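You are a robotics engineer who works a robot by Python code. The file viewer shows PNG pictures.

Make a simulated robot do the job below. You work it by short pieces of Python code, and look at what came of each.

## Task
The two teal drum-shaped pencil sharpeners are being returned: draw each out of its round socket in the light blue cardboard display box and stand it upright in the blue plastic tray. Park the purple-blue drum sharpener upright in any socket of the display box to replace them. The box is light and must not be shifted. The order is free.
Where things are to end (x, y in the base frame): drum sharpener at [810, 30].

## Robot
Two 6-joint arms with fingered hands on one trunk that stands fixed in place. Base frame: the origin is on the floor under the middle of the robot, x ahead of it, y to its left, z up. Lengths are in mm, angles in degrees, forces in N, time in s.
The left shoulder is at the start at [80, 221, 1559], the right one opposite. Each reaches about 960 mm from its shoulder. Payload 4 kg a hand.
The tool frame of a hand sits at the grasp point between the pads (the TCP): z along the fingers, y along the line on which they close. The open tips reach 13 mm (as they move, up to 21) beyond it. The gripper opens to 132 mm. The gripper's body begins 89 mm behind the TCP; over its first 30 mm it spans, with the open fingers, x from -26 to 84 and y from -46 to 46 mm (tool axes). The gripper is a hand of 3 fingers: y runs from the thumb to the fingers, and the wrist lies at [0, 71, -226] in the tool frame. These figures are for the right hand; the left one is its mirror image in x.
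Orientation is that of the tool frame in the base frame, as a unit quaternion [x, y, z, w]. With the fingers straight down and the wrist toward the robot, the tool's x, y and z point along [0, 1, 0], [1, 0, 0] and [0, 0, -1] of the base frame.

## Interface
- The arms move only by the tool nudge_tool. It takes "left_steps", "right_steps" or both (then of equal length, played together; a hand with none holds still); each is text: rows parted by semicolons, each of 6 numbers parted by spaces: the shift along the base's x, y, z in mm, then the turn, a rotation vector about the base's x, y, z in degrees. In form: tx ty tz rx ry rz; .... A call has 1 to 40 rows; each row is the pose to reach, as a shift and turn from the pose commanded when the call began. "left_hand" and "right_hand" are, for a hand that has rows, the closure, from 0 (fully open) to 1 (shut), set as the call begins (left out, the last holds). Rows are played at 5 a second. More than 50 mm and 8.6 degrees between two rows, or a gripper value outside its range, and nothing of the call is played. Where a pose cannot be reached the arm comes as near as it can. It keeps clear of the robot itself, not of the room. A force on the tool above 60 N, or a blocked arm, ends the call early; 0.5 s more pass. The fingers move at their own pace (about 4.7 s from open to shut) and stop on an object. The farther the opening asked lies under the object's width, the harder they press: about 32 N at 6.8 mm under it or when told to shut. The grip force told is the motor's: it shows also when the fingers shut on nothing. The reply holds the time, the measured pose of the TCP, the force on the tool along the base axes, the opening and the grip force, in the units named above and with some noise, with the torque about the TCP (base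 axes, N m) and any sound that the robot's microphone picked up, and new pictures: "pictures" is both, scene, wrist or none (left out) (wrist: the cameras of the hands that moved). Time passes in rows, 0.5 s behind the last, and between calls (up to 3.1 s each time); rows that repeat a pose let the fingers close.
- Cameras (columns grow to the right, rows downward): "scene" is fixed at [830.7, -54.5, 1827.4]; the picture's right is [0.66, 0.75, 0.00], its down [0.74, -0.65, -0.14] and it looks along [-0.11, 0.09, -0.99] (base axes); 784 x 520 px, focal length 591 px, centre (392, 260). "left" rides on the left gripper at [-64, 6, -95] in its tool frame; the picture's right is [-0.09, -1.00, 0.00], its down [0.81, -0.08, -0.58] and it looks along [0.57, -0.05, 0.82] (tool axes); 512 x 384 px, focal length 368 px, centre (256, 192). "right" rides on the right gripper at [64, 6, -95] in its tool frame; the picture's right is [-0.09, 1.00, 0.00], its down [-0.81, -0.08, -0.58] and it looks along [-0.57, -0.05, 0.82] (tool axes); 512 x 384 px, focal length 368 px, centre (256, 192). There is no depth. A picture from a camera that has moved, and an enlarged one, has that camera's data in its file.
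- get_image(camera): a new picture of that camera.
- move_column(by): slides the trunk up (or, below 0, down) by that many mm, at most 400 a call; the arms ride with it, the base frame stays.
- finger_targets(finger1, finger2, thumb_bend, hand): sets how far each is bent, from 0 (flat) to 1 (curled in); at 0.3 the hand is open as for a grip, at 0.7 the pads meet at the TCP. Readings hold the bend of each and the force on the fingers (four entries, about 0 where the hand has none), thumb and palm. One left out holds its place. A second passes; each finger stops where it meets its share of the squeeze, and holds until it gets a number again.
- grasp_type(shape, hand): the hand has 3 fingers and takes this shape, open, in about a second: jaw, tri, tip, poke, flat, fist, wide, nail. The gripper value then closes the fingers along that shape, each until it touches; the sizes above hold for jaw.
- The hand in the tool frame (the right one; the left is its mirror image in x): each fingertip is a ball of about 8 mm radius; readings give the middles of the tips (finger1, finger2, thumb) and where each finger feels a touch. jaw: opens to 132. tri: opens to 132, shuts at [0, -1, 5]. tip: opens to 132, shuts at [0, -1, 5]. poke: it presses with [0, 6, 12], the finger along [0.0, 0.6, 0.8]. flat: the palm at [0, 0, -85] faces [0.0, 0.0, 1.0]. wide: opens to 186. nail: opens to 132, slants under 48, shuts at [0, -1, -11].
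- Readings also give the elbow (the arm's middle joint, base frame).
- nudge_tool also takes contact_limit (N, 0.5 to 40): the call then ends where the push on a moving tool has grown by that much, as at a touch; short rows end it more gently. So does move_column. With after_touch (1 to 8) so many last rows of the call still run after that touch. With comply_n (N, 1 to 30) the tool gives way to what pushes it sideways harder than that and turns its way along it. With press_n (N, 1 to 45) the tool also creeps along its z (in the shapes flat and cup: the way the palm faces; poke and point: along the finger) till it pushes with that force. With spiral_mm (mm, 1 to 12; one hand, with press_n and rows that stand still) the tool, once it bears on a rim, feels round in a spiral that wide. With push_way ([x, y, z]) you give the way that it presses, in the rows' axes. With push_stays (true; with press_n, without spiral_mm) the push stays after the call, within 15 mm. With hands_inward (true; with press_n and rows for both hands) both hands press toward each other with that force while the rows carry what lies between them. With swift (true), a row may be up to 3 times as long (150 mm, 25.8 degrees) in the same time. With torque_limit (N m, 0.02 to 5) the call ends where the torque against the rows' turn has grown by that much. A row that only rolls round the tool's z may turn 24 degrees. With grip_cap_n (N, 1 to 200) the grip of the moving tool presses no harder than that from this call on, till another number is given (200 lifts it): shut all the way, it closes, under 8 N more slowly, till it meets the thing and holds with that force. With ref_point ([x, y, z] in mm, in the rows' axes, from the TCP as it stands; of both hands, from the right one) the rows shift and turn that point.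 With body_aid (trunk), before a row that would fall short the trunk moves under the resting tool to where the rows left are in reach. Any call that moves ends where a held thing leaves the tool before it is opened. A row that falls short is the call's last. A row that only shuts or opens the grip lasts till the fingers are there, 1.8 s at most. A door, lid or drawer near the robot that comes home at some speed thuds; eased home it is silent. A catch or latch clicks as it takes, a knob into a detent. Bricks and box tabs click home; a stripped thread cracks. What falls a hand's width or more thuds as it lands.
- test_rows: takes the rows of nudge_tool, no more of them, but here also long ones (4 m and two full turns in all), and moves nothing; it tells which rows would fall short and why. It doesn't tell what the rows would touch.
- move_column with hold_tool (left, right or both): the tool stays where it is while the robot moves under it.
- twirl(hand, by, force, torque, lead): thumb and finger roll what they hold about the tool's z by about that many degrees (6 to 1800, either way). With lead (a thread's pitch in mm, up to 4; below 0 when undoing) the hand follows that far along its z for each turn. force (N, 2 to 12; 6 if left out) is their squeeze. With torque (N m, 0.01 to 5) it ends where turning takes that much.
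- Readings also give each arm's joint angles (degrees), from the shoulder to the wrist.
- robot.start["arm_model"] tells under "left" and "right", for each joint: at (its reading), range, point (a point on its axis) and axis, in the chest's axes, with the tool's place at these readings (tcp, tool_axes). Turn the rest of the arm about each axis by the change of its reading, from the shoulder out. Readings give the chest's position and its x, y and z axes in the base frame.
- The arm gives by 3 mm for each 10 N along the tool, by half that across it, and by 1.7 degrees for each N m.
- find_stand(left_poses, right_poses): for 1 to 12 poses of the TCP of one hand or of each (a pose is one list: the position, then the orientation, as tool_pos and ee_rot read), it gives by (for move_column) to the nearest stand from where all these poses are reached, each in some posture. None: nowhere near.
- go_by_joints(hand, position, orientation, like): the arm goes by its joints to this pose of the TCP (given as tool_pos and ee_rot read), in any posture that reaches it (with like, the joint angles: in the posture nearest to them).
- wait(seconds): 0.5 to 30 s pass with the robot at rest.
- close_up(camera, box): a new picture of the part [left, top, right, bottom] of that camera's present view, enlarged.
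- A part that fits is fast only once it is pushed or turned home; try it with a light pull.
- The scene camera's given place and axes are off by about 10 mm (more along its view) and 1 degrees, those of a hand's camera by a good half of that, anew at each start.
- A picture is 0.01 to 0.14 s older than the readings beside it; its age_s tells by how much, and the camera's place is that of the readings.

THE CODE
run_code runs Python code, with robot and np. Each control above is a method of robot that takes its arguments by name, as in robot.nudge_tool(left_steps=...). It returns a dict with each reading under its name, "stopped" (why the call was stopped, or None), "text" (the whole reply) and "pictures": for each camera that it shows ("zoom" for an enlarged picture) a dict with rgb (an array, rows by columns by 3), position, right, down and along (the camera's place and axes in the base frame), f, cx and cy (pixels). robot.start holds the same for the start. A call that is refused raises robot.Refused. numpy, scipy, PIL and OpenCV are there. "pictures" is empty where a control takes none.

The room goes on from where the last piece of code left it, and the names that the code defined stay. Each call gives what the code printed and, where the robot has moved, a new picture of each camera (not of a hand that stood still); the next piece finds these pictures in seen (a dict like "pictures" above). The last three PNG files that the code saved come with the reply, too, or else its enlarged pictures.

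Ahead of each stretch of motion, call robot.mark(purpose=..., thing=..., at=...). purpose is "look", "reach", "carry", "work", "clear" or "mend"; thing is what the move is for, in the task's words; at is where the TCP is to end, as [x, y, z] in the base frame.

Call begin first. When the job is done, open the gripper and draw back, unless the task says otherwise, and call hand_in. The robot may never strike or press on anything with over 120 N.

Request:
begin()

```text
The code runs in /workdir/runs/start0.
time_s: 0.0
left_tool_pos: [599.9, 220.8, 941.6]
left_ee_rot: [0.707, 0.707, 0.0, 0.0]
left_force: [0.3, -0.1, 0.4]
left_ft_torque: [-0.02, 0.03, -0.01]
left_grip_width: 131.8
left_finger_force: 0.1
left_shape: jaw
left_bend: [0.3, 0.3, 0.3]
left_finger forces: [0.1, 0.0, 0.0, 0.1, 0.1, 0.0]
left_fingertips: [[-11.3, 74.7, 4.2], [12.1, 73.9, 5.1], [-0.1, -74.8, 5.1]]
left_joint angles: [0.0, 38.8, 0.0, 37.1, 0.0, -115.8, 0.0]
left_elbow: [344.7, 220.0, 1291.8]
right_tool_pos: [600.3, -221.5, 942.1]
right_ee_rot: [0.707, 0.707, 0.0, -0.001]
right_force: [0.2, 0.3, 0.1]
right_ft_torque: [-0.02, 0.0, 0.01]
right_grip_width: 131.9
right_finger_force: 0.0
right_shape: jaw
right_bend: [0.3, 0.3, 0.3]
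right_finger forces: [0.0, 0.0, 0.0, 0.0, 0.1, 0.0]
right_fingertips: [[11.8, 73.8, 4.8], [-12.0, 73.7, 4.7], [-0.2, -74.4, 3.9]]
right_joint angles: [0.0, 38.7, 0.0, 37.4, 0.0, -115.9, 0.0]
right_elbow: [342.8, -220.6, 1287.4]
trunk travel left (down, up): [-811.0, 29.0]
chest position: [5.0, -0.8, 1558.6]
chest axes: [[1.0, 0.0, -0.0036], [0.0, 1.0, 0.0], [0.0036, 0.0, 1.0]]
at 0 s; pictures: scene, right, left
```

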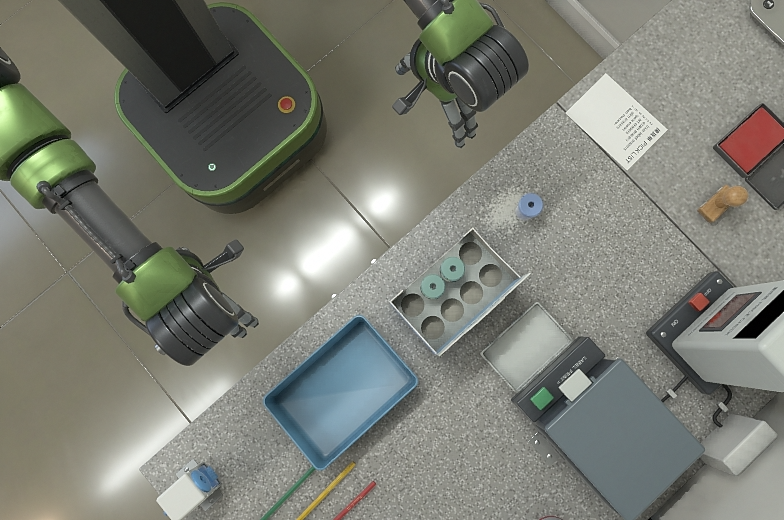

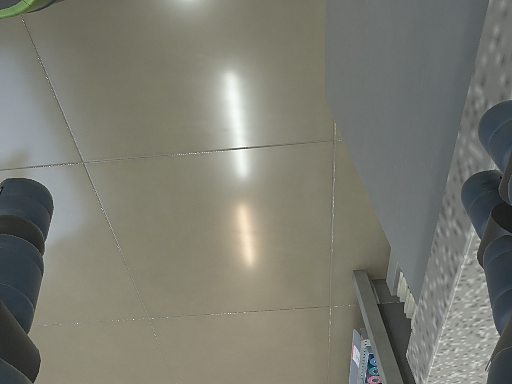

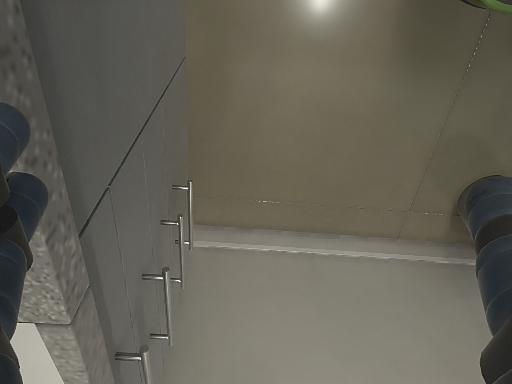

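```python
print(robot.start.keys())
print(robot.start['arm_model'])
for k,v in robot.start['pictures'].items():
    print(k,{a:b for a,b in v.items() if a!='rgb'})
z1=robot.close_up(camera='scene',box=[380,215,540,365])
z2=robot.close_up(camera='scene',box=[480,170,580,240])
z3=robot.close_up(camera='scene',box=[250,300,440,480])
print(z1['text'])
```

```text
dict_keys(['stopped', 'text', 'time_s', 'left_tool_pos', 'left_ee_rot', 'left_force', 'left_ft_torque', 'left_grip_width', 'left_finger_force', 'left_shape', 'left_bend', 'left_finger forces', 'left_fingertips', 'left_joint angles', 'left_elbow', 'right_tool_pos', 'right_ee_rot', 'right_force', 'right_ft_torque', 'right_grip_width', 'right_finger_force', 'right_shape', 'right_bend', 'right_finger forces', 'right_fingertips', 'right_joint angles', 'right_elbow', 'trunk travel left (down, up)', 'chest position', 'chest axes', 'pictures', 'arm_model'])
{'left': {'at': [0.0, 38.8, 0.0, 37.12, -0.01, -115.78, 0.0], 'range': [[-107.0, 107.0], [-66.0, 124.0], [0.0, 0.0], [2.0, 147.0], [-164.0, 164.0], [-115.0, 115.0], [-172.0, 172.0]], 'point': [[74.0, 220.8, 104.0], [74.4, 220.8, 0.4], [145.2, 220.8, -87.0], [339.9, 220.8, -267.1], [437.0, 220.8, -330.2], [662.8, 220.8, -386.0], [618.2, 220.8, -439.9]], 'axis': [[-0.0036, 0.0, 1.0], [-0.0001, -1.0, 0.0], [0.0, 0.0, 0.0], [-0.0001, -1.0, 0.0], [-0.9708, 0.0, 0.2398], [-0.0001, -1.0, -0.0001], [0.6382, -0.0001, 0.7699]], 'slides': [False, False, False, False, False, False, False], 'tcp': [593.5, 220.8, -612.0], 'tool_axes': [[0.0001, 1.0, 0.0001], [1.0, -0.0001, 0.006], [0.006, 0.0001, -1.0]]}, 'right': {'at': [0.01, 38.73, 0.0, 37.35, -0.01, -115.95, -0.01], 'range': [[-107.0, 107.0], [-66.0, 124.0], [0.0, 0.0], [2.0, 147.0], [-164.0, 164.0], [-115.0, 115.0], [-172.0, 172.0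]], 'point': [[74.0, -220.8, 104.0], [74.4, -220.8, 0.4], [145.1, -220.9, -87.1], [339.6, -220.9, -267.4], [436.9, -220.9, -330.2], [662.9, -220.9, -385.3], [618.2, -220.9, -439.2]], 'axis': [[0.0036, 0.0, -1.0], [-0.0001, -1.0, 0.0], [0.0, 0.0, 0.0], [-0.0001, -1.0, 0.0], [0.9715, -0.0001, -0.237], [-0.0001, -1.0, 0.0001], [-0.6382, 0.0, -0.7699]], 'slides': [False, False, False, False, False, False, False], 'tcp': [593.5, -220.9, -611.4], 'tool_axes': [[0.0, 1.0, -0.0001], [1.0, 0.0, 0.006], [0.006, -0.0001, -1.0]]}}
scene {'position': array([ 830.7,  -54.5, 1827.4]), 'right': array([0.6591, 0.7521, 0.    ]), 'down': array([ 0.7445, -0.6524, -0.1415]), 'along': array([-0.1064,  0.0932, -0.9899]), 'f': 590.6, 'cx': 392.0, 'cy': 260.0, 'age_s': 0.034}
right {'position': array([ 607.1, -157.1, 1036.6]), 'right': array([ 0.9958, -0.0917,  0.001 ]), 'down': array([-0.0756, -0.8146,  0.5752]), 'along': array([-0.0519, -0.5728, -0.8181]), 'f': 368.4, 'cx': 256.0, 'cy': 192.0, 'age_s': 0.033}
left {'position': array([ 604.3,  157.6, 1037.4]), 'right': array([-9.956e-01, -9.370e-02,  9.000e-04]), 'down': array([-0.0761,  0.8152,  0.5741]), 'along': array([-0.0545,  0.5715, -0.8188]), 'f': 368.4, 'cx': 256.0, 'cy': 192.0, 'age_s': 0.03}
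3.47 times; it has an f, cx and cy of its own
at 0 s; pictures: 002_zoom.png, 003_zoom.png, 004_zoom.png
```

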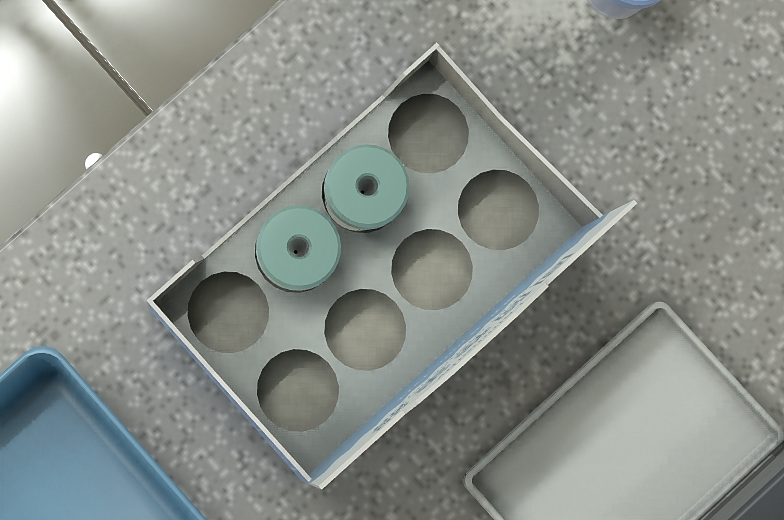

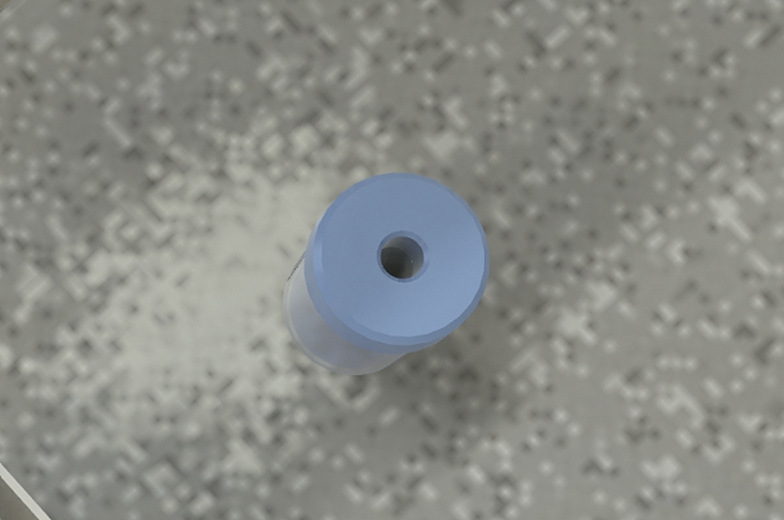

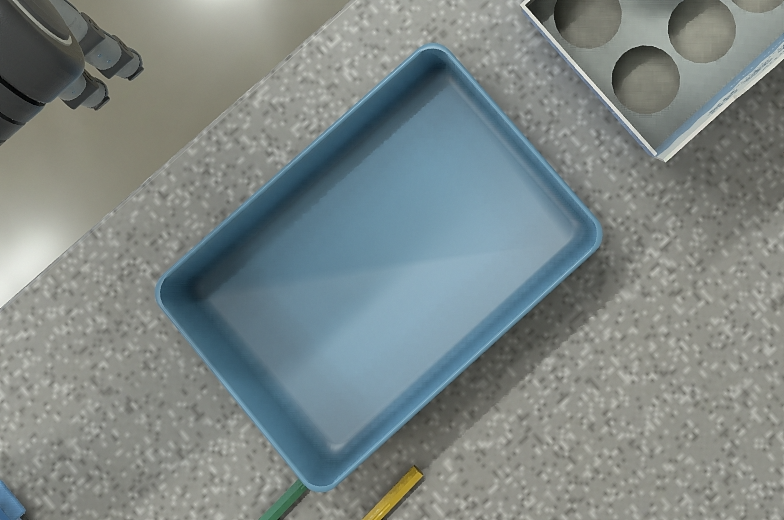

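```python
from PIL import Image
P=robot.start['pictures']
def ray(p,u,v):
    d=p['along']+p['right']*(u-p['cx'])/p['f']+p['down']*(v-p['cy'])/p['f']
    return np.array(p['position'],float),d/np.linalg.norm(d)
def atz(p,u,v,z):
    o,d=ray(p,u,v); return o+d*(z-o[2])/d[2]
def proj(p,X):
    d=np.array(X,float)-p['position']; w=d@p['along']
    return np.array([p['cx']+p['f']*(d@p['right'])/w,p['cy']+p['f']*(d@p['down'])/w])
def tri(*obs):
    A=np.zeros((3,3));b=np.zeros(3)
    rs=[ray(*o) for o in obs]
    for o,d in rs:
        M=np.eye(3)-np.outer(d,d);A+=M;b+=M@o
    X=np.linalg.solve(A,b)
    return X,[float(np.linalg.norm(np.cross(X-o,d))) for o,d in rs]
np.set_printoptions(precision=1,suppress=True)
Z1=z1['pictures']['zoom'];Z2=z2['pictures']['zoom'];Z3=z3['pictures']['zoom']
a=robot.close_up(camera='left',box=[0,220,200,384])
b=robot.close_up(camera='scene',box=[520,50,680,180])
c=robot.close_up(camera='scene',box=[310,235,410,315])
A=a['pictures']['zoom'];B=b['pictures']['zoom'];C=c['pictures']['zoom']
```

```text
at 0 s; pictures: 005_zoom.png, 006_zoom.png, 007_zoom.png
```

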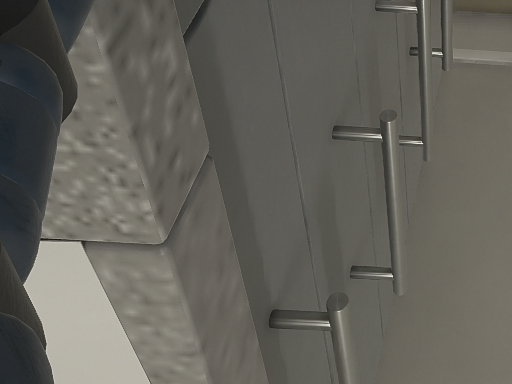

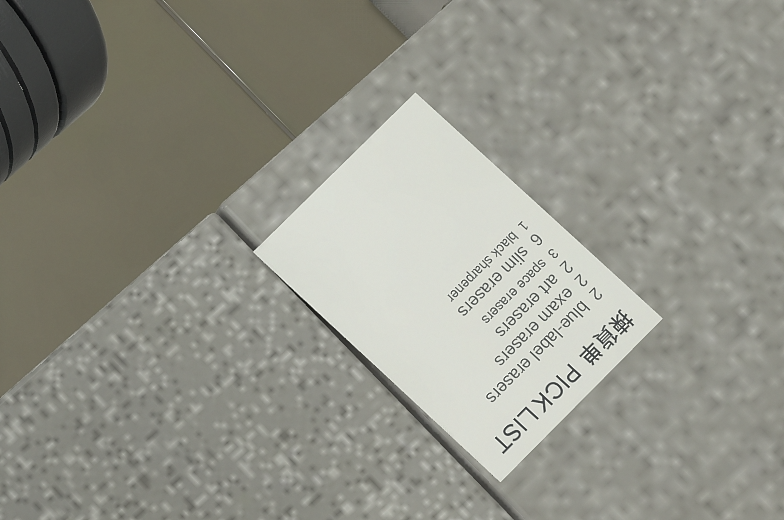

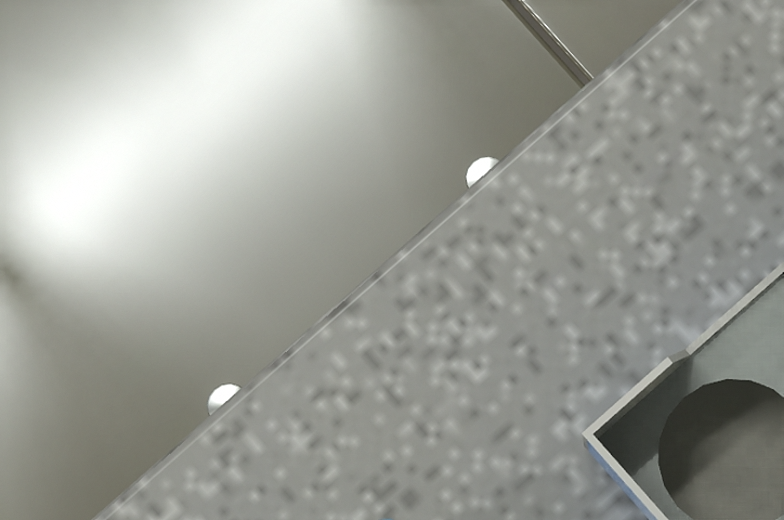

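```python
print(tri((A,162,242),(B,215,212)))
for z in (800,830,860):
    print(z,'edge',atz(P['scene'],140,468,z),atz(P['scene'],558,103,z),atz(P['right'],438,384,z),atz(P['right'],505,0,z),atz(P['left'],0,50,z))
    print(' teal',atz(Z1,298,248,z+50),atz(Z1,367,186,z+50),'purple',atz(Z2,401,258,z+50), 'base',atz(Z2,355,305,z))
    print(' sockets',[atz(Z1,u,v,z+25) for u,v in [(228,312),(428,133),(298,390),(365,329),(432,269),(498,209)]])
    print(' box',[atz(Z1,u,v,z+40) for u,v in [(148,300),(436,43),(602,215),(314,481),(322,488),(636,203)]])
    print(' tray',[atz(Z3,u,v,z+50) for u,v in [(152,292),(433,37),(608,233),(318,497)]])
```

```text
(array([715.5, 416. , 870. ]), [9.191255277600122, 9.191255277600076])
800 edge [ 706.8 -506.5  800. ] [702.3 461.2 800. ] [ 790.2 -633.5  800. ] [ 747.  -201.6  800. ] [756.4 231.1 800. ]
 teal [803.9  59.2 850. ] [803.4 104.2 850. ] purple [810.  277.3 850. ] base [810.1 278.1 800. ]
 sockets [array([804.1,  15.4, 825. ]), array([803. , 148.7, 825. ]), array([854.9,  15.9, 825. ]), array([854.4,  60.3, 825. ]), array([854.3, 104.7, 825. ]), array([853.8, 149.1, 825. ])]
 box [array([774.7, -10.8, 840. ]), array([772.9, 178.7, 840. ]), array([888.8, 182. , 840. ]), array([891.7,  -8.1, 840. ]), array([896.7,  -7.4, 840. ]), array([895.4, 198.5, 840. ])]
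 tray [array([ 760.3, -272.5,  850. ]), array([756.2, -61.3, 850. ]), array([904.3, -59. , 850. ]), array([ 905.7, -273.8,  850. ])]
830 edge [ 710.4 -493.3  830. ] [706.  446.2 830. ] [ 767.  -573.1  830. ] [ 729.3 -196.   830. ] [737.2 221.8 830. ]
 teal [804.7  55.8 880. ] [804.3  99.3 880. ] purple [810.6 267.1 880. ] base [810.7 268.4 830. ]
 sockets [array([804.9,  13.4, 855. ]), array([803.8, 142.6, 855. ]), array([854.2,  13.8, 855. ]), array([853.7,  56.9, 855. ]), array([853.5,  99.9, 855. ]), array([853.1, 143. , 855. ])]
 box [array([776.4, -12.1, 870. ]), array([774.7, 171.6, 870. ]), array([887.1, 174.9, 870. ]), array([889.9,  -9.5, 870. ]), array([894.7,  -8.9, 870. ]), array([893.5, 190.8, 870. ])]
 tray [array([ 762.5, -265.8,  880. ]), array([758.5, -61.1, 880. ]), array([902. , -58.9, 880. ]), array([ 903.4, -267.1,  880. ])]
860 edge [ 714.  -480.1  860. ] [709.8 431.1 860. ] [ 743.7 -512.7  860. ] [ 711.5 -190.3  860. ] [717.9 212.6 860. ]
 teal [805.5  52.3 910. ] [805.1  94.4 910. ] purple [811.2 256.9 910. ] base [811.3 258.7 860. ]
 sockets [array([805.7,  11.3, 885. ]), array([804.7, 136.5, 885. ]), array([853.5,  11.7, 885. ]), array([853. ,  53.4, 885. ]), array([852.8,  95.2, 885. ]), array([852.4, 136.9, 885. ])]
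 box [array([778.1, -13.4, 900. ]), array([776.4, 164.5, 900. ]), array([885.3, 167.7, 900. ]), array([888. , -10.9, 900. ]), array([892.7, -10.3, 900. ]), array([891.5, 183.1, 900. ])]
 tray [array([ 764.6, -259.1,  910. ]), array([760.8, -60.8, 910. ]), array([899.8, -58.8, 910. ]), array([ 901.1, -260.4,  910. ])]
at 0 s; pictures: none, as the robot has not moved
```

```python
from scipy.spatial.transform import Rotation as Rot
from PIL import ImageDraw
S=robot.start
def tips(r,h):
    R=Rot.from_quat(r[h+'_ee_rot']); return np.array(r[h+'_tool_pos'])+R.apply(r[h+'_fingertips'])
def show(p,pts,name,r=4):
    im=Image.fromarray(p['rgb'].astype(np.uint8)).copy();d=ImageDraw.Draw(im)
    for X in pts:
        u,v=proj(p,X); d.ellipse([u-r,v-r,u+r,v+r],outline=(255,0,0))
    im.save(name)
L=robot.close_up(camera='scene',box=[380,70,500,155])['pictures']['zoom']
Rr=robot.close_up(camera='scene',box=[170,235,300,345])['pictures']['zoom']
show(L,tips(S,'left'),'l.png');show(Rr,tips(S,'right'),'r.png')
print([proj(L,X) for X in tips(S,'left')],[proj(Rr,X) for X in tips(S,'right')], L['f'],Rr['f'])
```

```text
[array([473.2, 525.7]), array([538.6, 466.4]), array([119.8,  82.4])] [array([439.1, 467.8]), array([380.4, 517.6]), array([117.5, 143. ])] 3613.1 2791.9
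at 0 s; pictures: l.png, r.png
```

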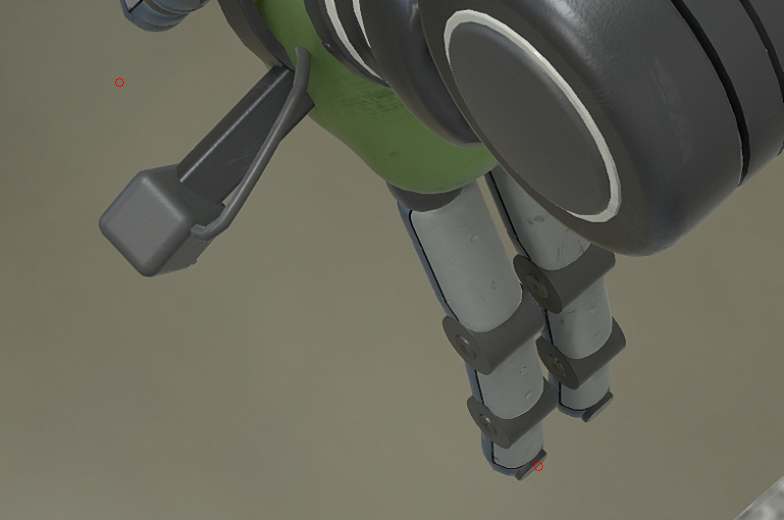

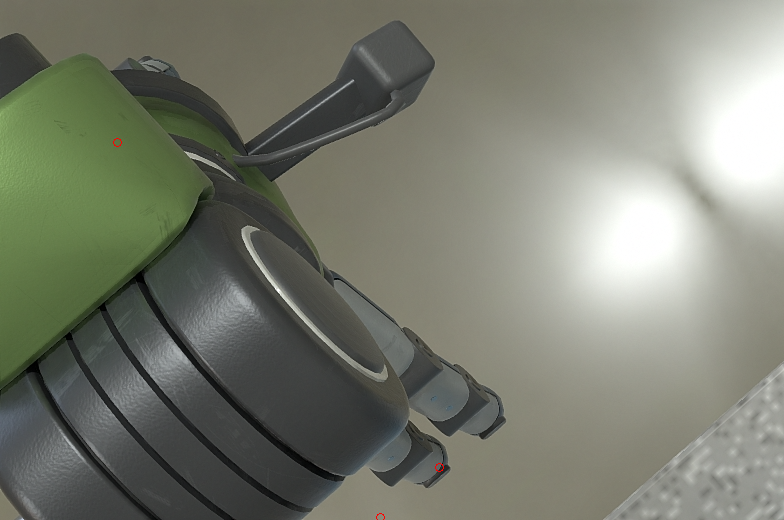

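```python
from scipy.optimize import least_squares
def corr(p,x):
    R=Rot.from_rotvec(np.radians(x[:3])); q=dict(p)
    for k in('right','down','along'): q[k]=R.apply(p[k])
    q['position']=np.array(p['position'])+x[3:6]; return q
tl,tr=tips(S,'left'),tips(S,'right')
cal=[(L,tl[0],(512,451)),(L,tl[1],(578,392)),(L,tl[2],(152,2)),(Rr,tr[0],(481,411)),(Rr,tr[1],(424,460))]
def res(x):
    r=[]
    for p,X,uv in cal: r+=list((proj(corr(p,x),X)-uv)*590/p['f']/0.5)
    return np.r_[r,x[:3]/1.0,x[3:6]/np.array([8,8,15])]
xs=least_squares(res,np.zeros(6)).x; print(xs,res(xs))
sc=lambda p:corr(p,xs)
print(tri((A,162,242),(sc(B),215,212)))
z=860
print(' edge',atz(sc(P['scene']),140,468,z),atz(sc(P['scene']),558,103,z))
print(' teal',atz(sc(Z1),298,248,z+50),atz(sc(Z1),367,186,z+50),'purple',atz(sc(Z2),401,258,z+50), 'base',atz(sc(Z2),355,305,z))
print(' sockets',[atz(sc(Z1),u,v,z+25) for u,v in [(228,312),(428,133),(298,390),(365,329),(432,269),(498,209)]])
print(' box',[atz(sc(Z1),u,v,z+40) for u,v in [(148,300),(436,43),(602,215),(314,481),(322,488),(636,203)]])
print(' tray',[atz(sc(Z3),u,v,z+50) for u,v in [(152,292),(433,37),(608,233),(318,497)]])
Z4=robot.close_up(camera='scene',box=[395,240,495,320])['pictures']['zoom']
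Z5=robot.close_up(camera='scene',box=[440,220,540,300])['pictures']['zoom']
Z6=robot.close_up(camera='scene',box=[505,185,555,230])['pictures']['zoom']
```

```text
[-1.3 -0.7 -0.3 -3.6 -1.3  5.3] [-0.2 -0.6 -0.5 -0.9  1.1  1.1 -0.1  0.1 -0.3  0.2 -1.3 -0.7 -0.3 -0.4
 -0.2  0.4]
(array([718. , 398.1, 873.6]), [1.8404765987985414, 1.8404765987986855])
 edge [ 718.3 -508.4  860. ] [720.5 406.  860. ]
 teal [813.2  31.2 910. ] [813.   73.4 910. ] purple [819.9 235.1 910. ] base [820.5 235.7 860. ]
 sockets [array([813.4, -10.4, 885. ]), array([813. , 114.8, 885. ]), array([861.4, -10.1, 885. ]), array([861.1,  31.7, 885. ]), array([861.1,  73.5, 885. ]), array([860.8, 115.2, 885. ])]
 box [array([785.4, -34.8, 900. ]), array([784.7, 143.1, 900. ]), array([893.7, 146.1, 900. ]), array([895.9, -32.7, 900. ]), array([900.6, -32.1, 900. ]), array([900. , 161.4, 900. ])]
 tray [array([ 770.3, -282.5,  910. ]), array([767.6, -82.1, 910. ]), array([907.5, -80.6, 910. ]), array([ 908.3, -284.7,  910. ])]
at 0 s; pictures: 010_zoom.png, 011_zoom.png, 012_zoom.png
```

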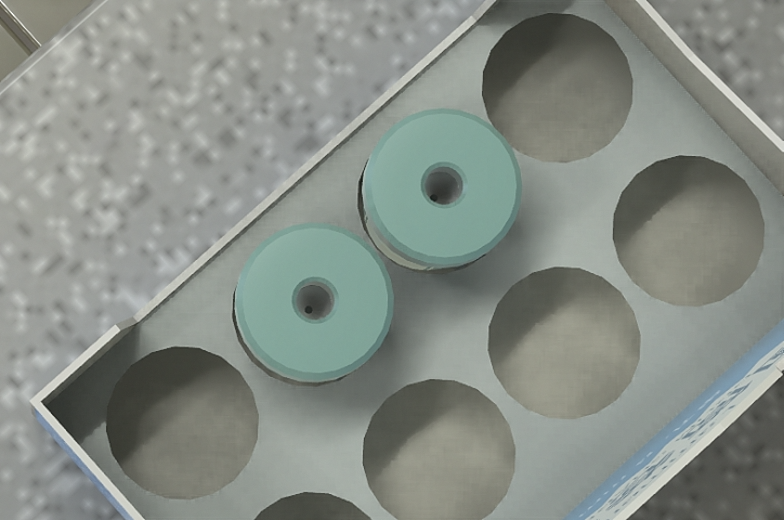

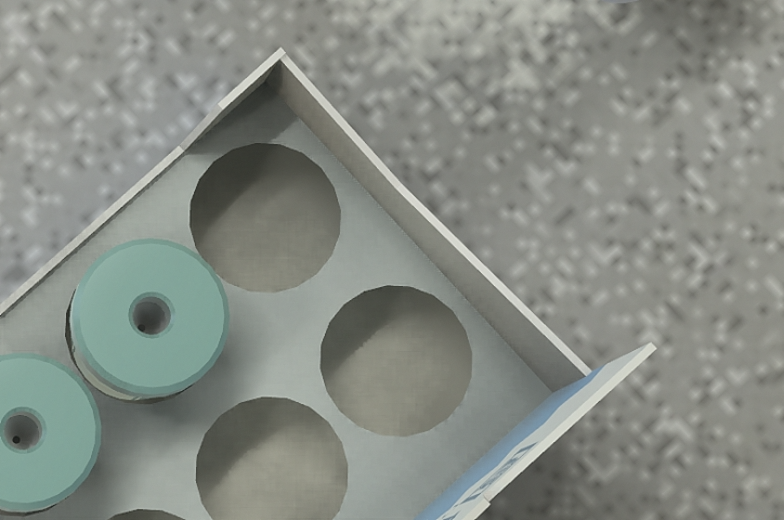

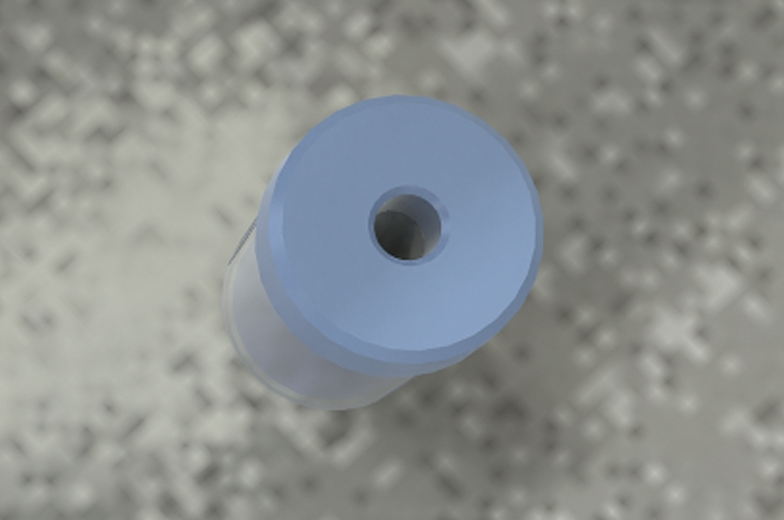

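```python
AM=S['arm_model']; CH=np.array(S['chest position']); CA=np.array(S['chest axes'])
def fk(h,q,dz=0,full=False):
    m=AM[h]; R=np.eye(3); t=np.zeros(3); pts=[]
    for i in range(7):
        ax=np.array(m['axis'][i]);p=np.array(m['point'][i]); pts.append(R@p+t)
        if np.linalg.norm(ax)<.5: continue
        Ri=Rot.from_rotvec(ax/np.linalg.norm(ax)*np.radians(q[i]-m['at'][i])).as_matrix()
        t=t+R@(p-Ri@p); R=R@Ri
    W=CA.T
    tcp=CH+[0,0,dz]+W@(R@np.array(m['tcp'])+t); Rt=W@R@np.array(m['tool_axes']).T
    if full: return tcp,Rt,[CH+[0,0,dz]+W@p for p in pts]
    return tcp,Rt
print(fk('right',S['right_joint angles']))
idx=[0,1,3,4,5,6]
def ik(h,pos,R,q0,dz=0):
    rg=np.array(AM[h]['range'])[idx]
    def f(x):
        q=np.zeros(7);q[idx]=x;p,Rt=fk(h,q,dz)
        return np.r_[p-pos,Rot.from_matrix(Rt@R.as_matrix().T).as_rotvec()*300]
    x0=np.clip(np.array(q0)[idx],rg[:,0]+.01,rg[:,1]-.01)
    s=least_squares(f,x0,bounds=(rg[:,0],rg[:,1]),max_nfev=60)
    q=np.zeros(7);q[idx]=s.x
    return q,np.linalg.norm(s.fun)
R0=Rot.from_matrix(np.array([[0,1,0],[1,0,0],[0,0,-1.]]).T)
def ori(yaw,ty=0,tx=0):
    return Rot.from_euler('z',yaw,degrees=True)*R0*Rot.from_euler('y',ty,degrees=True)*Rot.from_euler('x',tx,degrees=True)
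for h,pos in (('right',[812,31,912]),('right',[812,73,912]),('left',[820,233,912]),('left',[812,31,912])):
    for yaw in (-180,-160,-140,-120,-90,0,90,120,140,160):
        out=[]
        for ty in (-30,-15,0,15,30):
            r=robot.find_stand(**{h+'_poses':[list(pos)+list(ori(yaw,ty).as_quat())]})
            out.append(r.get('by') if isinstance(r,dict) else r)
        print(h,pos,yaw,out)
print(r)
```

```text
(array([ 596.5, -221.6,  945. ]), array([[ 0.,  1.,  0.],
       [ 1., -0., -0.],
       [-0.,  0., -1.]]))
right [812, 31, 912] -180 [-400.0, None, None, None, None]
right [812, 31, 912] -160 [None, None, None, None, None]
right [812, 31, 912] -140 [None, None, None, None, -400.0]
right [812, 31, 912] -120 [None, None, None, -400.0, -400.0]
right [812, 31, 912] -90 [None, None, None, None, -400.0]
right [812, 31, 912] 0 [None, None, None, None, None]
right [812, 31, 912] 90 [None, None, None, None, None]
right [812, 31, 912] 120 [-400.0, None, None, None, None]
right [812, 31, 912] 140 [-400.0, None, None, None, None]
right [812, 31, 912] 160 [-400.0, -400.0, None, None, None]
right [812, 73, 912] -180 [None, None, None, None, None]
right [812, 73, 912] -160 [None, None, None, None, None]
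right [812, 73, 912] -140 [None, None, None, None, None]
right [812, 73, 912] -120 [None, None, None, None, -400.0]
right [812, 73, 912] -90 [None, None, None, None, -400.0]
right [812, 73, 912] 0 [None, None, None, None, None]
right [812, 73, 912] 90 [None, None, None, None, None]
right [812, 73, 912] 120 [-400.0, None, None, None, None]
right [812, 73, 912] 140 [-400.0, None, None, None, None]
right [812, 73, 912] 160 [-400.0, None, None, None, None]
left [820, 233, 912] -180 [-400.0, -300.0, None, -400.0, -400.0]
left [820, 233, 912] -160 [None, None, -400.0, -400.0, -400.0]
left [820, 233, 912] -140 [None, None, None, -400.0, -400.0]
left [820, 233, 912] -120 [None, None, None, -400.0, -400.0]
left [820, 233, 912] -90 [None, None, None, -400.0, -400.0]
left [820, 233, 912] 0 [None, None, None, None, None]
left [820, 233, 912] 90 [-400.0, None, None, None, None]
left [820, 233, 912] 120 [-400.0, -400.0, None, None, None]
left [820, 233, 912] 140 [-400.0, -400.0, None, None, None]
left [820, 233, 912] 160 [-400.0, -400.0, -400.0, None, None]
left [812, 31, 912] -180 [None, None, None, -400.0, -400.0]
left [812, 31, 912] -160 [None, None, None, -400.0, -400.0]
left [812, 31, 912] -140 [None, None, None, -400.0, -400.0]
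left [812, 31, 912] -120 [None, None, None, -400.0, -400.0]
left [812, 31, 912] -90 [None, None, None, None, -400.0]
left [812, 31, 912] 0 [None, None, None, None, None]
left [812, 31, 912] 90 [-400.0, -400.0, None, None, None]
left [812, 31, 912] 120 [-400.0, -400.0, None, None, None]
left [812, 31, 912] 140 [-400.0, -400.0, None, None, None]
left [812, 31, 912] 160 [None, -400.0, None, None, None]
{'stopped': None, 'text': 'by: None', 'by': None, 'pictures': {}}
at 0 s; pictures: scene
```

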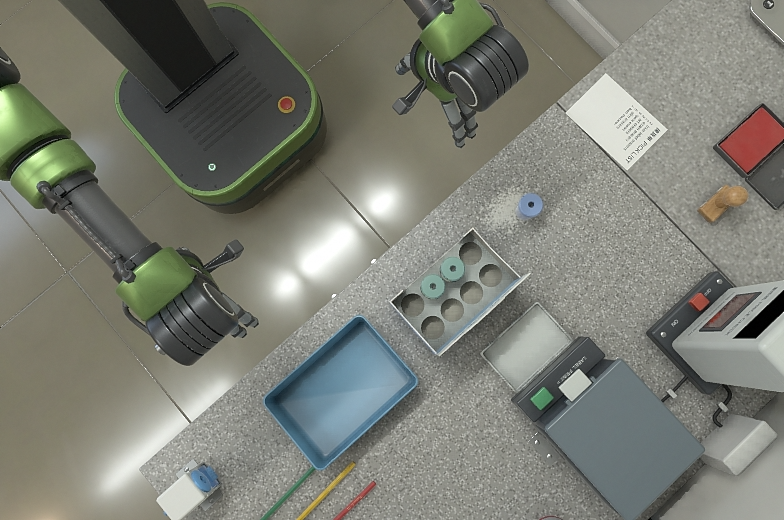

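```python
def wristd(h,pos,R,dz):
    w=np.array(pos)+R.apply([0,71,-226]); sh=np.array([79.4,220 if h=='left' else -221.6,1559+dz]); return np.linalg.norm(w-sh)
for pos in ([812,73,925],[812,31,925],[835,-150,927],[835,-215,927]):
  for yaw,ty,tx in ((169,-15,5),(169,-15,-5),(165,-18,-5),(165,-15,-8),(152,-22,0),(155,-22,-3),(180,-10,-10)):
    R=ori(yaw,ty,tx)
    best=[]
    for q0 in ([-20,60,0,50,0,-60,-140],[-20,60,0,50,0,-60,140],[-20,60,0,50,140,60,0],[-20,60,0,50,-140,60,0]):
        q,e=ik('right',pos,R,q0,-400)
        if e<1: best.append(q)
    print(pos,yaw,ty,tx,round(wristd('right',pos,R,-400)),robot.find_stand(right_poses=[pos+list(R.as_quat())])['by'],best)
```

```text
[812, 73, 925] 169 -15 5 683 -400.0 [array([ -22. ,   64.6,    0. ,   49.2,  -14.4,  -69.1, -141.1])]
[812, 73, 925] 169 -15 -5 715 None [array([ -20.1,   76.3,    0. ,   27. ,   -7.2,  -66.2, -143.5])]
[812, 73, 925] 165 -18 -5 707 None [array([ -19.8,   72.2,    0. ,   34.9,   -7.3,  -69. , -139.3])]
[812, 73, 925] 165 -15 -8 723 None []
[812, 73, 925] 152 -22 0 680 -400.0 [array([ -21.9,   63.6,    0. ,   51.1,  -18.6,  -73.8, -123.5]), array([-21.9,  63.6,   0. ,  51.1, 161.4,  73.8,  56.5])]
[812, 73, 925] 155 -22 -3 687 None [array([ -20.6,   65.7,    0. ,   47.3,  -13.4,  -72.8, -127.7])]
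[812, 73, 925] 180 -10 -10 746 None []
[812, 31, 925] 169 -15 5 669 -400.0 [array([ -18.7,   61.4,    0. ,   56. ,  -11.6,  -71.8, -145.1])]
[812, 31, 925] 169 -15 -5 701 None [array([ -16.9,   70.6,    0. ,   38.8,   -4.9,  -72. , -147.4])]
[812, 31, 925] 165 -18 -5 693 None [array([ -16.5,   68. ,    0. ,   43.8,   -5. ,  -73.2, -143. ])]
[812, 31, 925] 165 -15 -8 709 None [array([ -16.7,   73.9,    0. ,   32.4,   -5.6,  -71.7, -143.8])]
[812, 31, 925] 152 -22 0 665 -400.0 [array([ -18.5,   60.5,    0. ,   57.5,  -16.1,  -76.1, -127.5]), array([-18.5,  60.5,   0. ,  57.5, 163.9,  76.1,  52.5])]
[812, 31, 925] 155 -22 -3 673 -400.0 [array([ -17.3,   62.5,    0. ,   53.9,  -10.9,  -75.5, -131.5])]
[812, 31, 925] 180 -10 -10 733 None []
[835, -150, 927] 169 -15 5 657 -400.0 [array([  -2.9,   59.3,    0. ,   60.6,    0.5,  -73.1, -159.8])]
[835, -150, 927] 169 -15 -5 695 None [array([  -1.9,   68.7,    0. ,   43.2,    4.7,  -74.5, -162.1])]
[835, -150, 927] 165 -18 -5 688 None [array([  -1.3,   66.7,    0. ,   46.8,    4.8,  -74.9, -157.6])]
[835, -150, 927] 165 -15 -8 703 None [array([  -1.9,   71.5,    0. ,   37.8,    3.3,  -74.4, -158.7])]
[835, -150, 927] 152 -22 0 654 -400.0 [array([  -2.6,   58.6,    0. ,   61.8,   -4.8,  -75.9, -142. ])]
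[835, -150, 927] 155 -22 -3 666 -400.0 [array([  -1.6,   61.2,    0. ,   57. ,   -0.1,  -76. , -146. ])]
[835, -150, 927] 180 -10 -10 726 None []
[835, -215, 927] 169 -15 5 657 -400.0 [array([   2.8,   59.3,    0. ,   60.7,    4.8,  -73.3, -164.9])]
[835, -215, 927] 169 -15 -5 695 None [array([   3.5,   69. ,    0. ,   42.6,    8. ,  -74.7, -167.3])]
[835, -215, 927] 165 -18 -5 690 None [array([   4.1,   67.1,    0. ,   45.9,    8.3,  -75.1, -162.8])]
[835, -215, 927] 165 -15 -8 704 None [array([   3.4,   71.8,    0. ,   37.1,    6.4,  -74.5, -163.9])]
[835, -215, 927] 152 -22 0 654 -400.0 [array([   3.1,   58.7,    0. ,   61.7,   -0.7,  -75.6, -147.1])]
[835, -215, 927] 155 -22 -3 668 -400.0 [array([   4. ,   61.5,    0. ,   56.4,    3.7,  -75.8, -151.1])]
[835, -215, 927] 180 -10 -10 726 None []
at 0 s; pictures: scene
```

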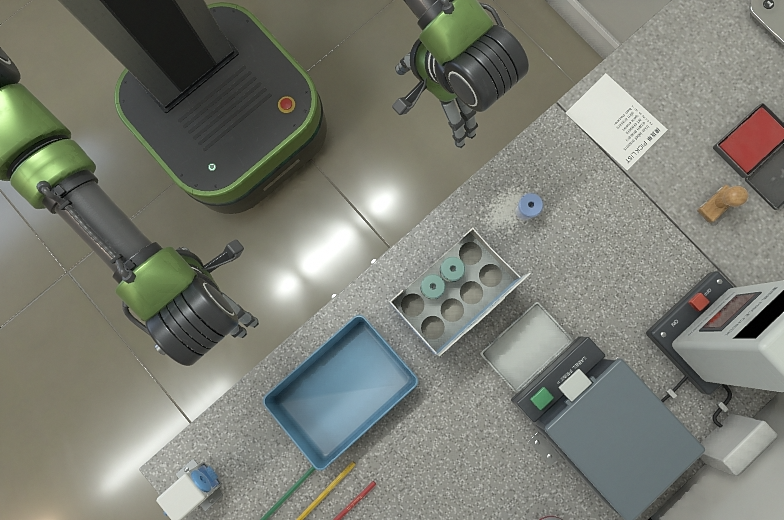

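```python
cmd={'left':[np.array([600,220.8,942.]),R0],'right':[np.array([600,-221.3,942.]),R0]}
def rows_from(h,poses):
    p0,Ra=cmd[h]
    return '; '.join(' '.join('%.2f'%v for v in np.r_[np.array(p)-p0,np.degrees((R*Ra.inv()).as_rotvec())]) for p,R in poses)
def ease(n,a=0.25):
    t=np.arange(1,n+1)/n; v=1/(1-a)
    return np.where(t<a,v*t*t/(2*a),np.where(t>1-a,1-v*(1-t)**2/(2*a),v*(t-a/2)))
def line(h,p1,R1=None,n=6,start=None):
    p0,Ra=start or cmd[h]; R1=Ra if R1 is None else R1; rv=(R1*Ra.inv()).as_rotvec()
    return [(p0+(np.array(p1,float)-p0)*s,Rot.from_rotvec(rv*s)*Ra) for s in ease(n)]
def brief(r,hs):
    print('t',r.get('time_s'),'stopped',r['stopped'],[l for l in r['text'].split('\n') if 'sound' in l.lower()])
    for h in hs:
        print(h,{k[len(h)+1:]:v for k,v in r.items() if k.startswith(h+'_')})
def go(test=False,**kw):
    ar={};hs=[]
    for h in('left','right'):
        if h in kw: ps=kw.pop(h);hs.append((h,ps));ar[h+'_steps']=rows_from(h,ps)
    if test:
        r=robot.test_rows(**ar);print(r['text']);return r
    r=robot.nudge_tool(**ar,**kw)
    for h,ps in hs:
        cmd[h]=[np.array(ps[-1][0],float),ps[-1][1]] if not r['stopped'] else [np.array(r[h+'_tool_pos']),Rot.from_quat(r[h+'_ee_rot'])]
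    brief(r,[h for h,_ in hs]);return r
n=25; ss=ease(n,0.15)
pr=[(cmd['right'][0]+(np.array([735,-130,1010.])-cmd['right'][0])*np.array([s**1.5,s,s**.7]),ori(165*s,-15*s,7*s)) for s in ss]
pl=[(cmd['left'][0]+(np.array([720,235,1010.])-cmd['left'][0])*np.array([s**1.5,s,s**.7]),ori(-165*s,5*s,3*s)) for s in ss]
go(test=True,left=pl,right=pr)
for h,ps in(('right',pr),('left',pl)):
    q=S[h+'_joint angles']
    for i,(p,R) in enumerate(ps):
        q,e=ik(h,p,R,q)
        if i%3==0: print(h,p,q,round(e,1),round(wristd(h,p,R,0)))
    for dz in(-100,-200,-300,-400):
        q,e=ik(h,p,R,q,dz);print(dz,q,round(e,1),fk(h,q,dz,True)[2][3])
```

```text
left hand would fall short: row 2, 3, 4, 5 (row 2: joint 5 at its end (1 is at the shoulder); short by 4.0 mm and 3.0 degrees; another posture of the arm reaches the last pose; with body_aid the robot looks for a place from which the rows are in reach)
right hand would fall short: row 2, 3, 4, 5 (row 2: joint 5 at its end (1 is at the shoulder); short by 5.0 mm and 3.0 degrees; another posture of the arm reaches the last pose; with body_aid the robot looks for a place from which the rows are in reach)
left fingertips at the last pose, as now bent (base frame): [[644.0, 227.0, 1001.0], [650.0, 204.0, 1004.0], [791.0, 254.0, 1011.0]]
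right fingertips at the last pose, as now bent (base frame): [[661.0, -118.0, 995.0], [667.0, -96.0, 1002.0], [805.0, -150.0, 1017.0]]
right [ 600.1 -220.7  944. ] [  -0.2   40.5    0.    33.9   -0.6 -114.4   -0.8] 0.0 708
right [ 604.3 -212.2  955.6] [  -3.5   41.1    0.    34.4  -10.6 -115.   -13.5] 2.2 705
right [ 616.  -199.3  967.1] [  -8.    38.5    0.    41.1  -25.2 -113.5  -33.5] 0.0 698
right [ 631.9 -186.4  976.7] [ -11.7   34.9    0.    48.8  -36.9 -106.4  -52.6] 0.0 685
right [ 651.1 -173.5  985.2] [-13.8  30.5   0.   57.3 -43.7 -94.9 -70.5] 0.0 666
right [ 673.2 -160.6  993.1] [-14.   26.6   0.   64.5 -44.3 -79.7 -87.8] 0.0 647
right [ 697.7 -147.7 1000.5] [ -12.    24.5    0.    68.6  -37.2  -62.8 -107.6] 0.0 635
right [ 723.7 -135.2 1007.3] [  -8.3   25.7    0.    67.1  -19.7  -48.1 -134.1] 0.0 639
right [ 735. -130. 1010.] [  -6.6   27.6    0.    64.4   -8.7  -43.8 -148.3] 0.0 647
-100 [  -6.6   28.7    0.    79.3   -7.   -59.7 -151.1] 0.0 [ 291.5 -197.2 1148.1]
-200 [  -6.6   33.9    0.    88.2   -6.3  -73.7 -152.8] 0.0 [ 318.3 -194.1 1068.5]
-300 [  -6.6   42.1    0.    92.3   -6.   -85.9 -154.2] 0.0 [ 357.1 -189.6 1005.9]
-400 [  -6.6   52.7    0.    91.9   -6.1  -96.  -155.2] 0.0 [ 398.4 -184.9  961.4]
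left [600.1 220.9 944. ] [  -0.    40.5    0.    34.    -0.7 -114.4   -1. ] 0.0 708
left [603.8 222.2 955.6] [  -1.9   40.6    0.    35.4  -10.8 -115.   -15.5] 2.6 703
left [614.2 224.2 967.1] [  -4.5   37.6    0.    43.1  -25.1 -113.2  -38. ] 0.0 695
left [628.4 226.2 976.7] [  -6.4   34.4    0.    50.3  -35.8 -105.5  -59.3] 0.0 682
left [645.5 228.2 985.2] [ -7.   30.7   0.   57.8 -41.3 -94.  -79.3] 0.0 665
left [665.  230.2 993.1] [ -6.2  27.6   0.   64.  -40.6 -79.8 -99. ] 0.0 648
left [ 686.8  232.2 1000.5] [  -3.8   26.1    0.    67.6  -32.7  -65.2 -121.3] 0.0 638
left [ 710.   234.2 1007.3] [  -0.3   27.1    0.    66.9  -16.5  -53.8 -148.6] 0.0 640
left [ 720.  235. 1010.] [   1.3   28.5    0.    65.    -7.4  -50.9 -161.9] 0.0 645
-100 [   1.3   30.1    0.    79.2   -6.3  -66.5 -164. ] 0.0 [ 300.2  224.9 1153.3]
-200 [   1.3   35.5    0.    87.6   -5.8  -80.2 -165.6] 0.0 [ 328.2  225.5 1075.7]
-300 [   1.3   44.     0.    91.1   -5.8  -92.1 -166.8] 0.0 [ 367.1  226.4 1015.3]
-400 [   1.3   54.7    0.    90.1   -5.9 -101.8 -167.8] 0.0 [407.3 227.2 973. ]
at 0 s; pictures: scene
```

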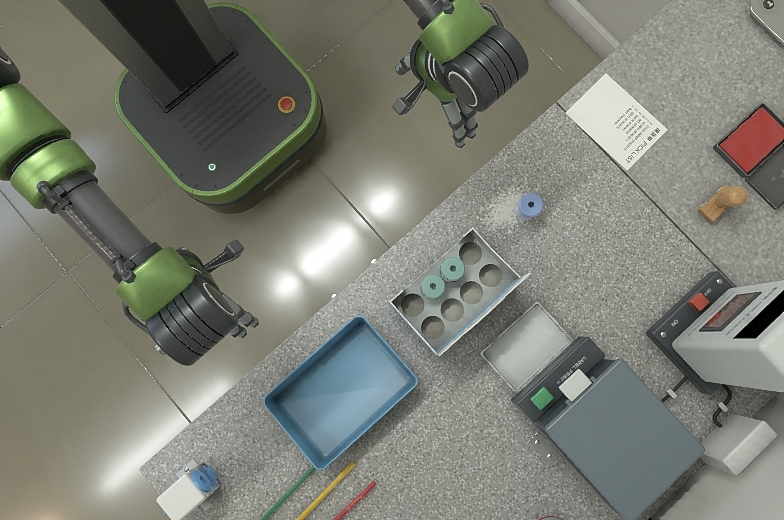

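```python
n=25; ss=ease(n,0.15); tt=np.arange(1,n+1)/n
bump=np.interp(tt,[0,.16,.4,1],[0,9,8,0])
Ry=lambda a:Rot.from_euler('y',a,degrees=True)
pr=[(cmd['right'][0]+(np.array([752,-90,1010.])-cmd['right'][0])*np.array([t**.8,s,t**.8]),Ry(-b)*ori(165*s,-15*s,7*s)) for s,t,b in zip(ss,tt,bump)]
pl=[(cmd['left'][0]+(np.array([750,235,1010.])-cmd['left'][0])*np.array([t**.8,s,t**.8]),Ry(-b)*ori(-161*s,7*s,3*s)) for s,t,b in zip(ss,tt,bump)]
go(test=True,left=pl,right=pr)
for h,ps in(('right',pr),('left',pl)):
    q=S[h+'_joint angles']
    print(max(np.degrees((ps[i+1][1]*ps[i][1].inv()).magnitude()) for i in range(n-1)))
    for i,(p,R) in enumerate(ps):
        q,e=ik(h,p,R,q)
        if i%3==0: print(h,p,q,round(e,1),round(wristd(h,p,R,0)))
    for dz in(-200,-400):
        q,e=ik(h,p,R,q,dz);print(dz,q,round(e,1))
print(wristd('left',[812,31,925],ori(-161,7,3),-400),wristd('left',[812,31,990],ori(-161,7,3),-400),wristd('right',[812,73,990],ori(165,-15,7),-400))
```

```text
every row is in reach
left fingertips at the last pose, as now bent (base frame): [[675.0, 221.0, 1001.0], [683.0, 199.0, 1004.0], [819.0, 259.0, 1011.0]]
right fingertips at the last pose, as now bent (base frame): [[678.0, -78.0, 995.0], [684.0, -56.0, 1002.0], [822.0, -110.0, 1017.0]]
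7.796138652862264
right [ 611.6 -220.5  947.2] [  -0.3   40.6    0.    34.7   -0.6 -113.1   -0.8] 0.0 707
right [ 635.1 -208.2  957.7] [  -3.9   37.6    0.    42.8  -10.5 -111.   -12.1] 0.0 696
right [ 654.9 -189.6  966.6] [  -8.9   40.2    0.    38.9  -24.6 -105.7  -28.4] 0.0 702
right [ 673.  -171.1  974.7] [-12.9  38.6   0.   42.  -36.7 -98.5 -44.7] 0.0 697
right [ 690.1 -152.6  982.3] [-15.5  35.3   0.   47.9 -44.9 -88.4 -61.7] 0.0 686
right [ 706.4 -134.   989.6] [-16.2  31.3   0.   55.3 -47.4 -74.9 -79.4] 0.0 671
right [ 722.  -115.5  996.6] [-15.   28.4   0.   60.7 -41.7 -59.3 -99.8] 0.0 657
right [ 737.2  -97.4 1003.4] [ -12.    28.6    0.    61.4  -24.9  -45.4 -127. ] 0.0 655
right [ 752.  -90. 1010.] [ -10.4   32.2    0.    56.9  -13.4  -41.7 -142. ] 0.0 666
-200 [ -10.4   37.1    0.    82.3   -9.3  -71.5 -149.1] 0.0
-400 [ -10.4   55.1    0.    86.1   -8.9  -93.  -152.5] 0.0
7.58508494997736
left [611.4 220.9 947.2] [  -0.    40.5    0.    34.9   -0.7 -113.2   -1. ] 0.0 707
left [634.6 222.2 957.7] [  -2.    37.     0.    43.9  -10.6 -111.   -14.1] 0.0 694
left [654.2 224.2 966.6] [  -4.5   38.9    0.    41.5  -24.2 -105.5  -33. ] 0.0 697
left [672.1 226.2 974.7] [ -6.3  37.3   0.   44.9 -35.3 -97.6 -51.5] 0.0 692
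left [688.9 228.2 982.3] [ -6.9  34.8   0.   49.9 -42.  -86.9 -70.4] 0.0 682
left [705.  230.2 989.6] [ -6.   31.8   0.   55.8 -42.7 -73.9 -90.2] 0.0 669
left [720.4 232.2 996.6] [  -3.6   29.9    0.    59.9  -35.6  -60.1 -113.2] 0.0 659
left [ 735.4  234.2 1003.4] [  -0.2   30.6    0.    60.1  -19.1  -49.4 -141.9] 0.0 658
left [ 750.  235. 1010.] [   1.3   34.2    0.    55.4   -9.6  -47.  -155.8] 0.0 670
-200 [   1.3   39.5    0.    80.1   -7.2  -76.7 -160.7] 0.0
-400 [   1.3   57.7    0.    82.8   -7.1  -97.4 -163.3] 0.0
673.188380044745 675.0030937734512 679.0113067993708
at 0 s; pictures: scene
```

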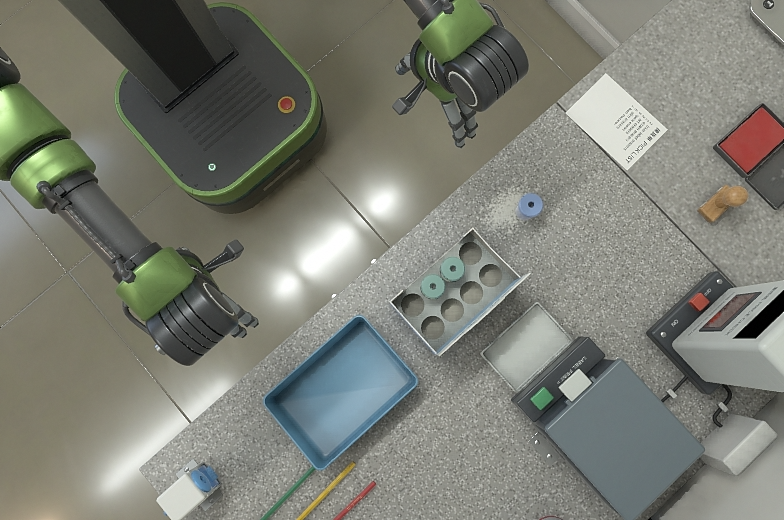

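```python
pr=[(cmd['right'][0]+(np.array([748,-80,1010.])-cmd['right'][0])*np.array([t**.8,s,t**.8]),Ry(-b)*ori(165*s,-11*s,5*s)) for s,t,b in zip(ss,tt,bump)]
pl=[(cmd['left'][0]+(np.array([750,235,1010.])-cmd['left'][0])*np.array([t**.8,s,t**.8]),Ry(-b)*ori(-162*s,3*s,2*s)) for s,t,b in zip(ss,tt,bump)]
t=go(test=True,left=pl,right=pr)
if 'every row' in t['text']:
    robot.mark(purpose='reach',thing='teal drum sharpener',at=[812,73,925])
    r1=go(left=pl,right=pr,left_hand=0.53,right_hand=0.55)
```

```text
every row is in reach
left fingertips at the last pose, as now bent (base frame): [[675.0, 223.0, 1003.0], [682.0, 200.0, 1004.0], [820.0, 258.0, 1010.0]]
right fingertips at the last pose, as now bent (base frame): [[673.0, -70.0, 998.0], [679.0, -47.0, 1003.0], [819.0, -100.0, 1014.0]]
t 6.3 stopped None []
left {'tool_pos': [747.3, 234.2, 1010.7], 'ee_rot': [0.809, -0.587, 0.033, 0.003], 'force': [-0.1, -0.5, 0.0], 'ft_torque': [0.01, 0.0, -0.03], 'grip_width': 62.0, 'finger_force': 0.1, 'shape': 'jaw', 'bend': [0.51, 0.51, 0.51], 'finger forces': [0.1, 0.0, 0.0, 0.1, 0.1, 0.1], 'fingertips': [[-12.1, 38.2, 5.5], [11.9, 39.0, 5.5], [-0.5, -40.2, 3.9]], 'joint angles': [0.1, 34.3, 0.0, 56.4, -12.5, -50.1, -156.4], 'elbow': [324.3, 217.7, 1271.4]}
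right {'tool_pos': [745.8, -79.4, 1011.8], 'ee_rot': [-0.602, 0.792, 0.023, 0.104], 'force': [-0.3, 0.0, -1.0], 'ft_torque': [0.0, 0.01, -0.01], 'grip_width': 59.2, 'finger_force': 0.1, 'shape': 'jaw', 'bend': [0.52, 0.52, 0.52], 'finger forces': [0.0, 0.0, 0.0, 0.0, 0.0, 0.1], 'fingertips': [[12.5, 37.0, 5.3], [-12.2, 36.1, 5.7], [-0.5, -39.0, 4.1]], 'joint angles': [-12.4, 32.5, 0.0, 58.1, -16.6, -46.6, -141.4], 'elbow': [308.7, -169.7, 1263.4]}
at 6 s; pictures: scene, right, left
```

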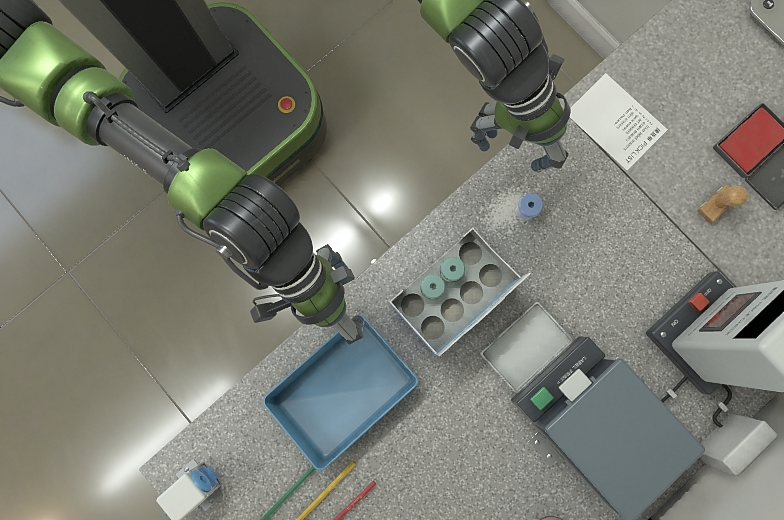

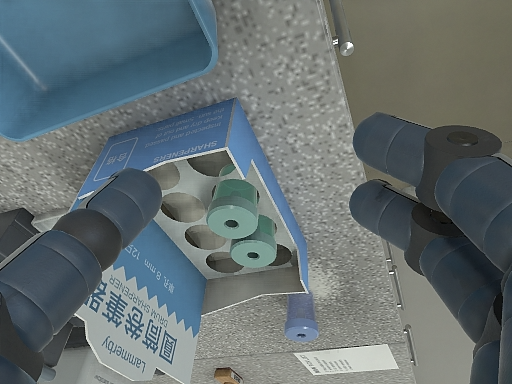

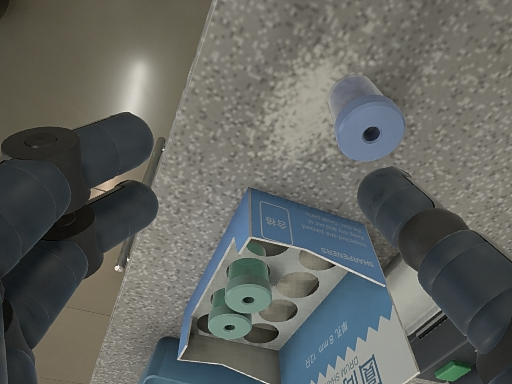

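```python
V1=dict(seen)
R1a=robot.close_up(camera='right',box=[150,130,330,350])['pictures']['zoom']
R1b=robot.close_up(camera='right',box=[150,140,320,280])['pictures']['zoom']
L1a=robot.close_up(camera='left',box=[170,225,350,370])['pictures']['zoom']
L1b=robot.close_up(camera='left',box=[300,60,440,170])['pictures']['zoom']
R1c=robot.close_up(camera='right',box=[260,280,345,350])['pictures']['zoom']
def big(p,name,k=2):
    im=Image.fromarray(p['rgb'].astype(np.uint8));im.resize((im.width*k,im.height*k),Image.LANCZOS).save(name)
big(R1b,'a.png');big(L1a,'b.png')
Image.fromarray(np.hstack([L1b['rgb'],R1c['rgb']]).astype(np.uint8)).save('c.png')
for p in(V1['right'],R1a,R1b,R1c,V1['left'],L1a,L1b): print(p['position'],np.round(p['along']*1000),p['rgb'].shape)
```

```text
[ 711.6 -153.1 1090.9] [ 308.  660. -685.] (384, 512, 3)
[ 711.6 -153.1 1090.9] [ 308.  660. -685.] (384, 512, 3)
[ 711.6 -153.1 1090.9] [ 308.  660. -685.] (384, 512, 3)
[ 711.6 -153.1 1090.9] [ 308.  660. -685.] (384, 512, 3)
[ 717.5  296.7 1102.2] [ 267. -562. -783.] (384, 512, 3)
[ 717.5  296.7 1102.2] [ 267. -562. -783.] (384, 512, 3)
[ 717.5  296.7 1102.2] [ 267. -562. -783.] (384, 512, 3)
at 6 s; pictures: a.png, b.png, c.png
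```

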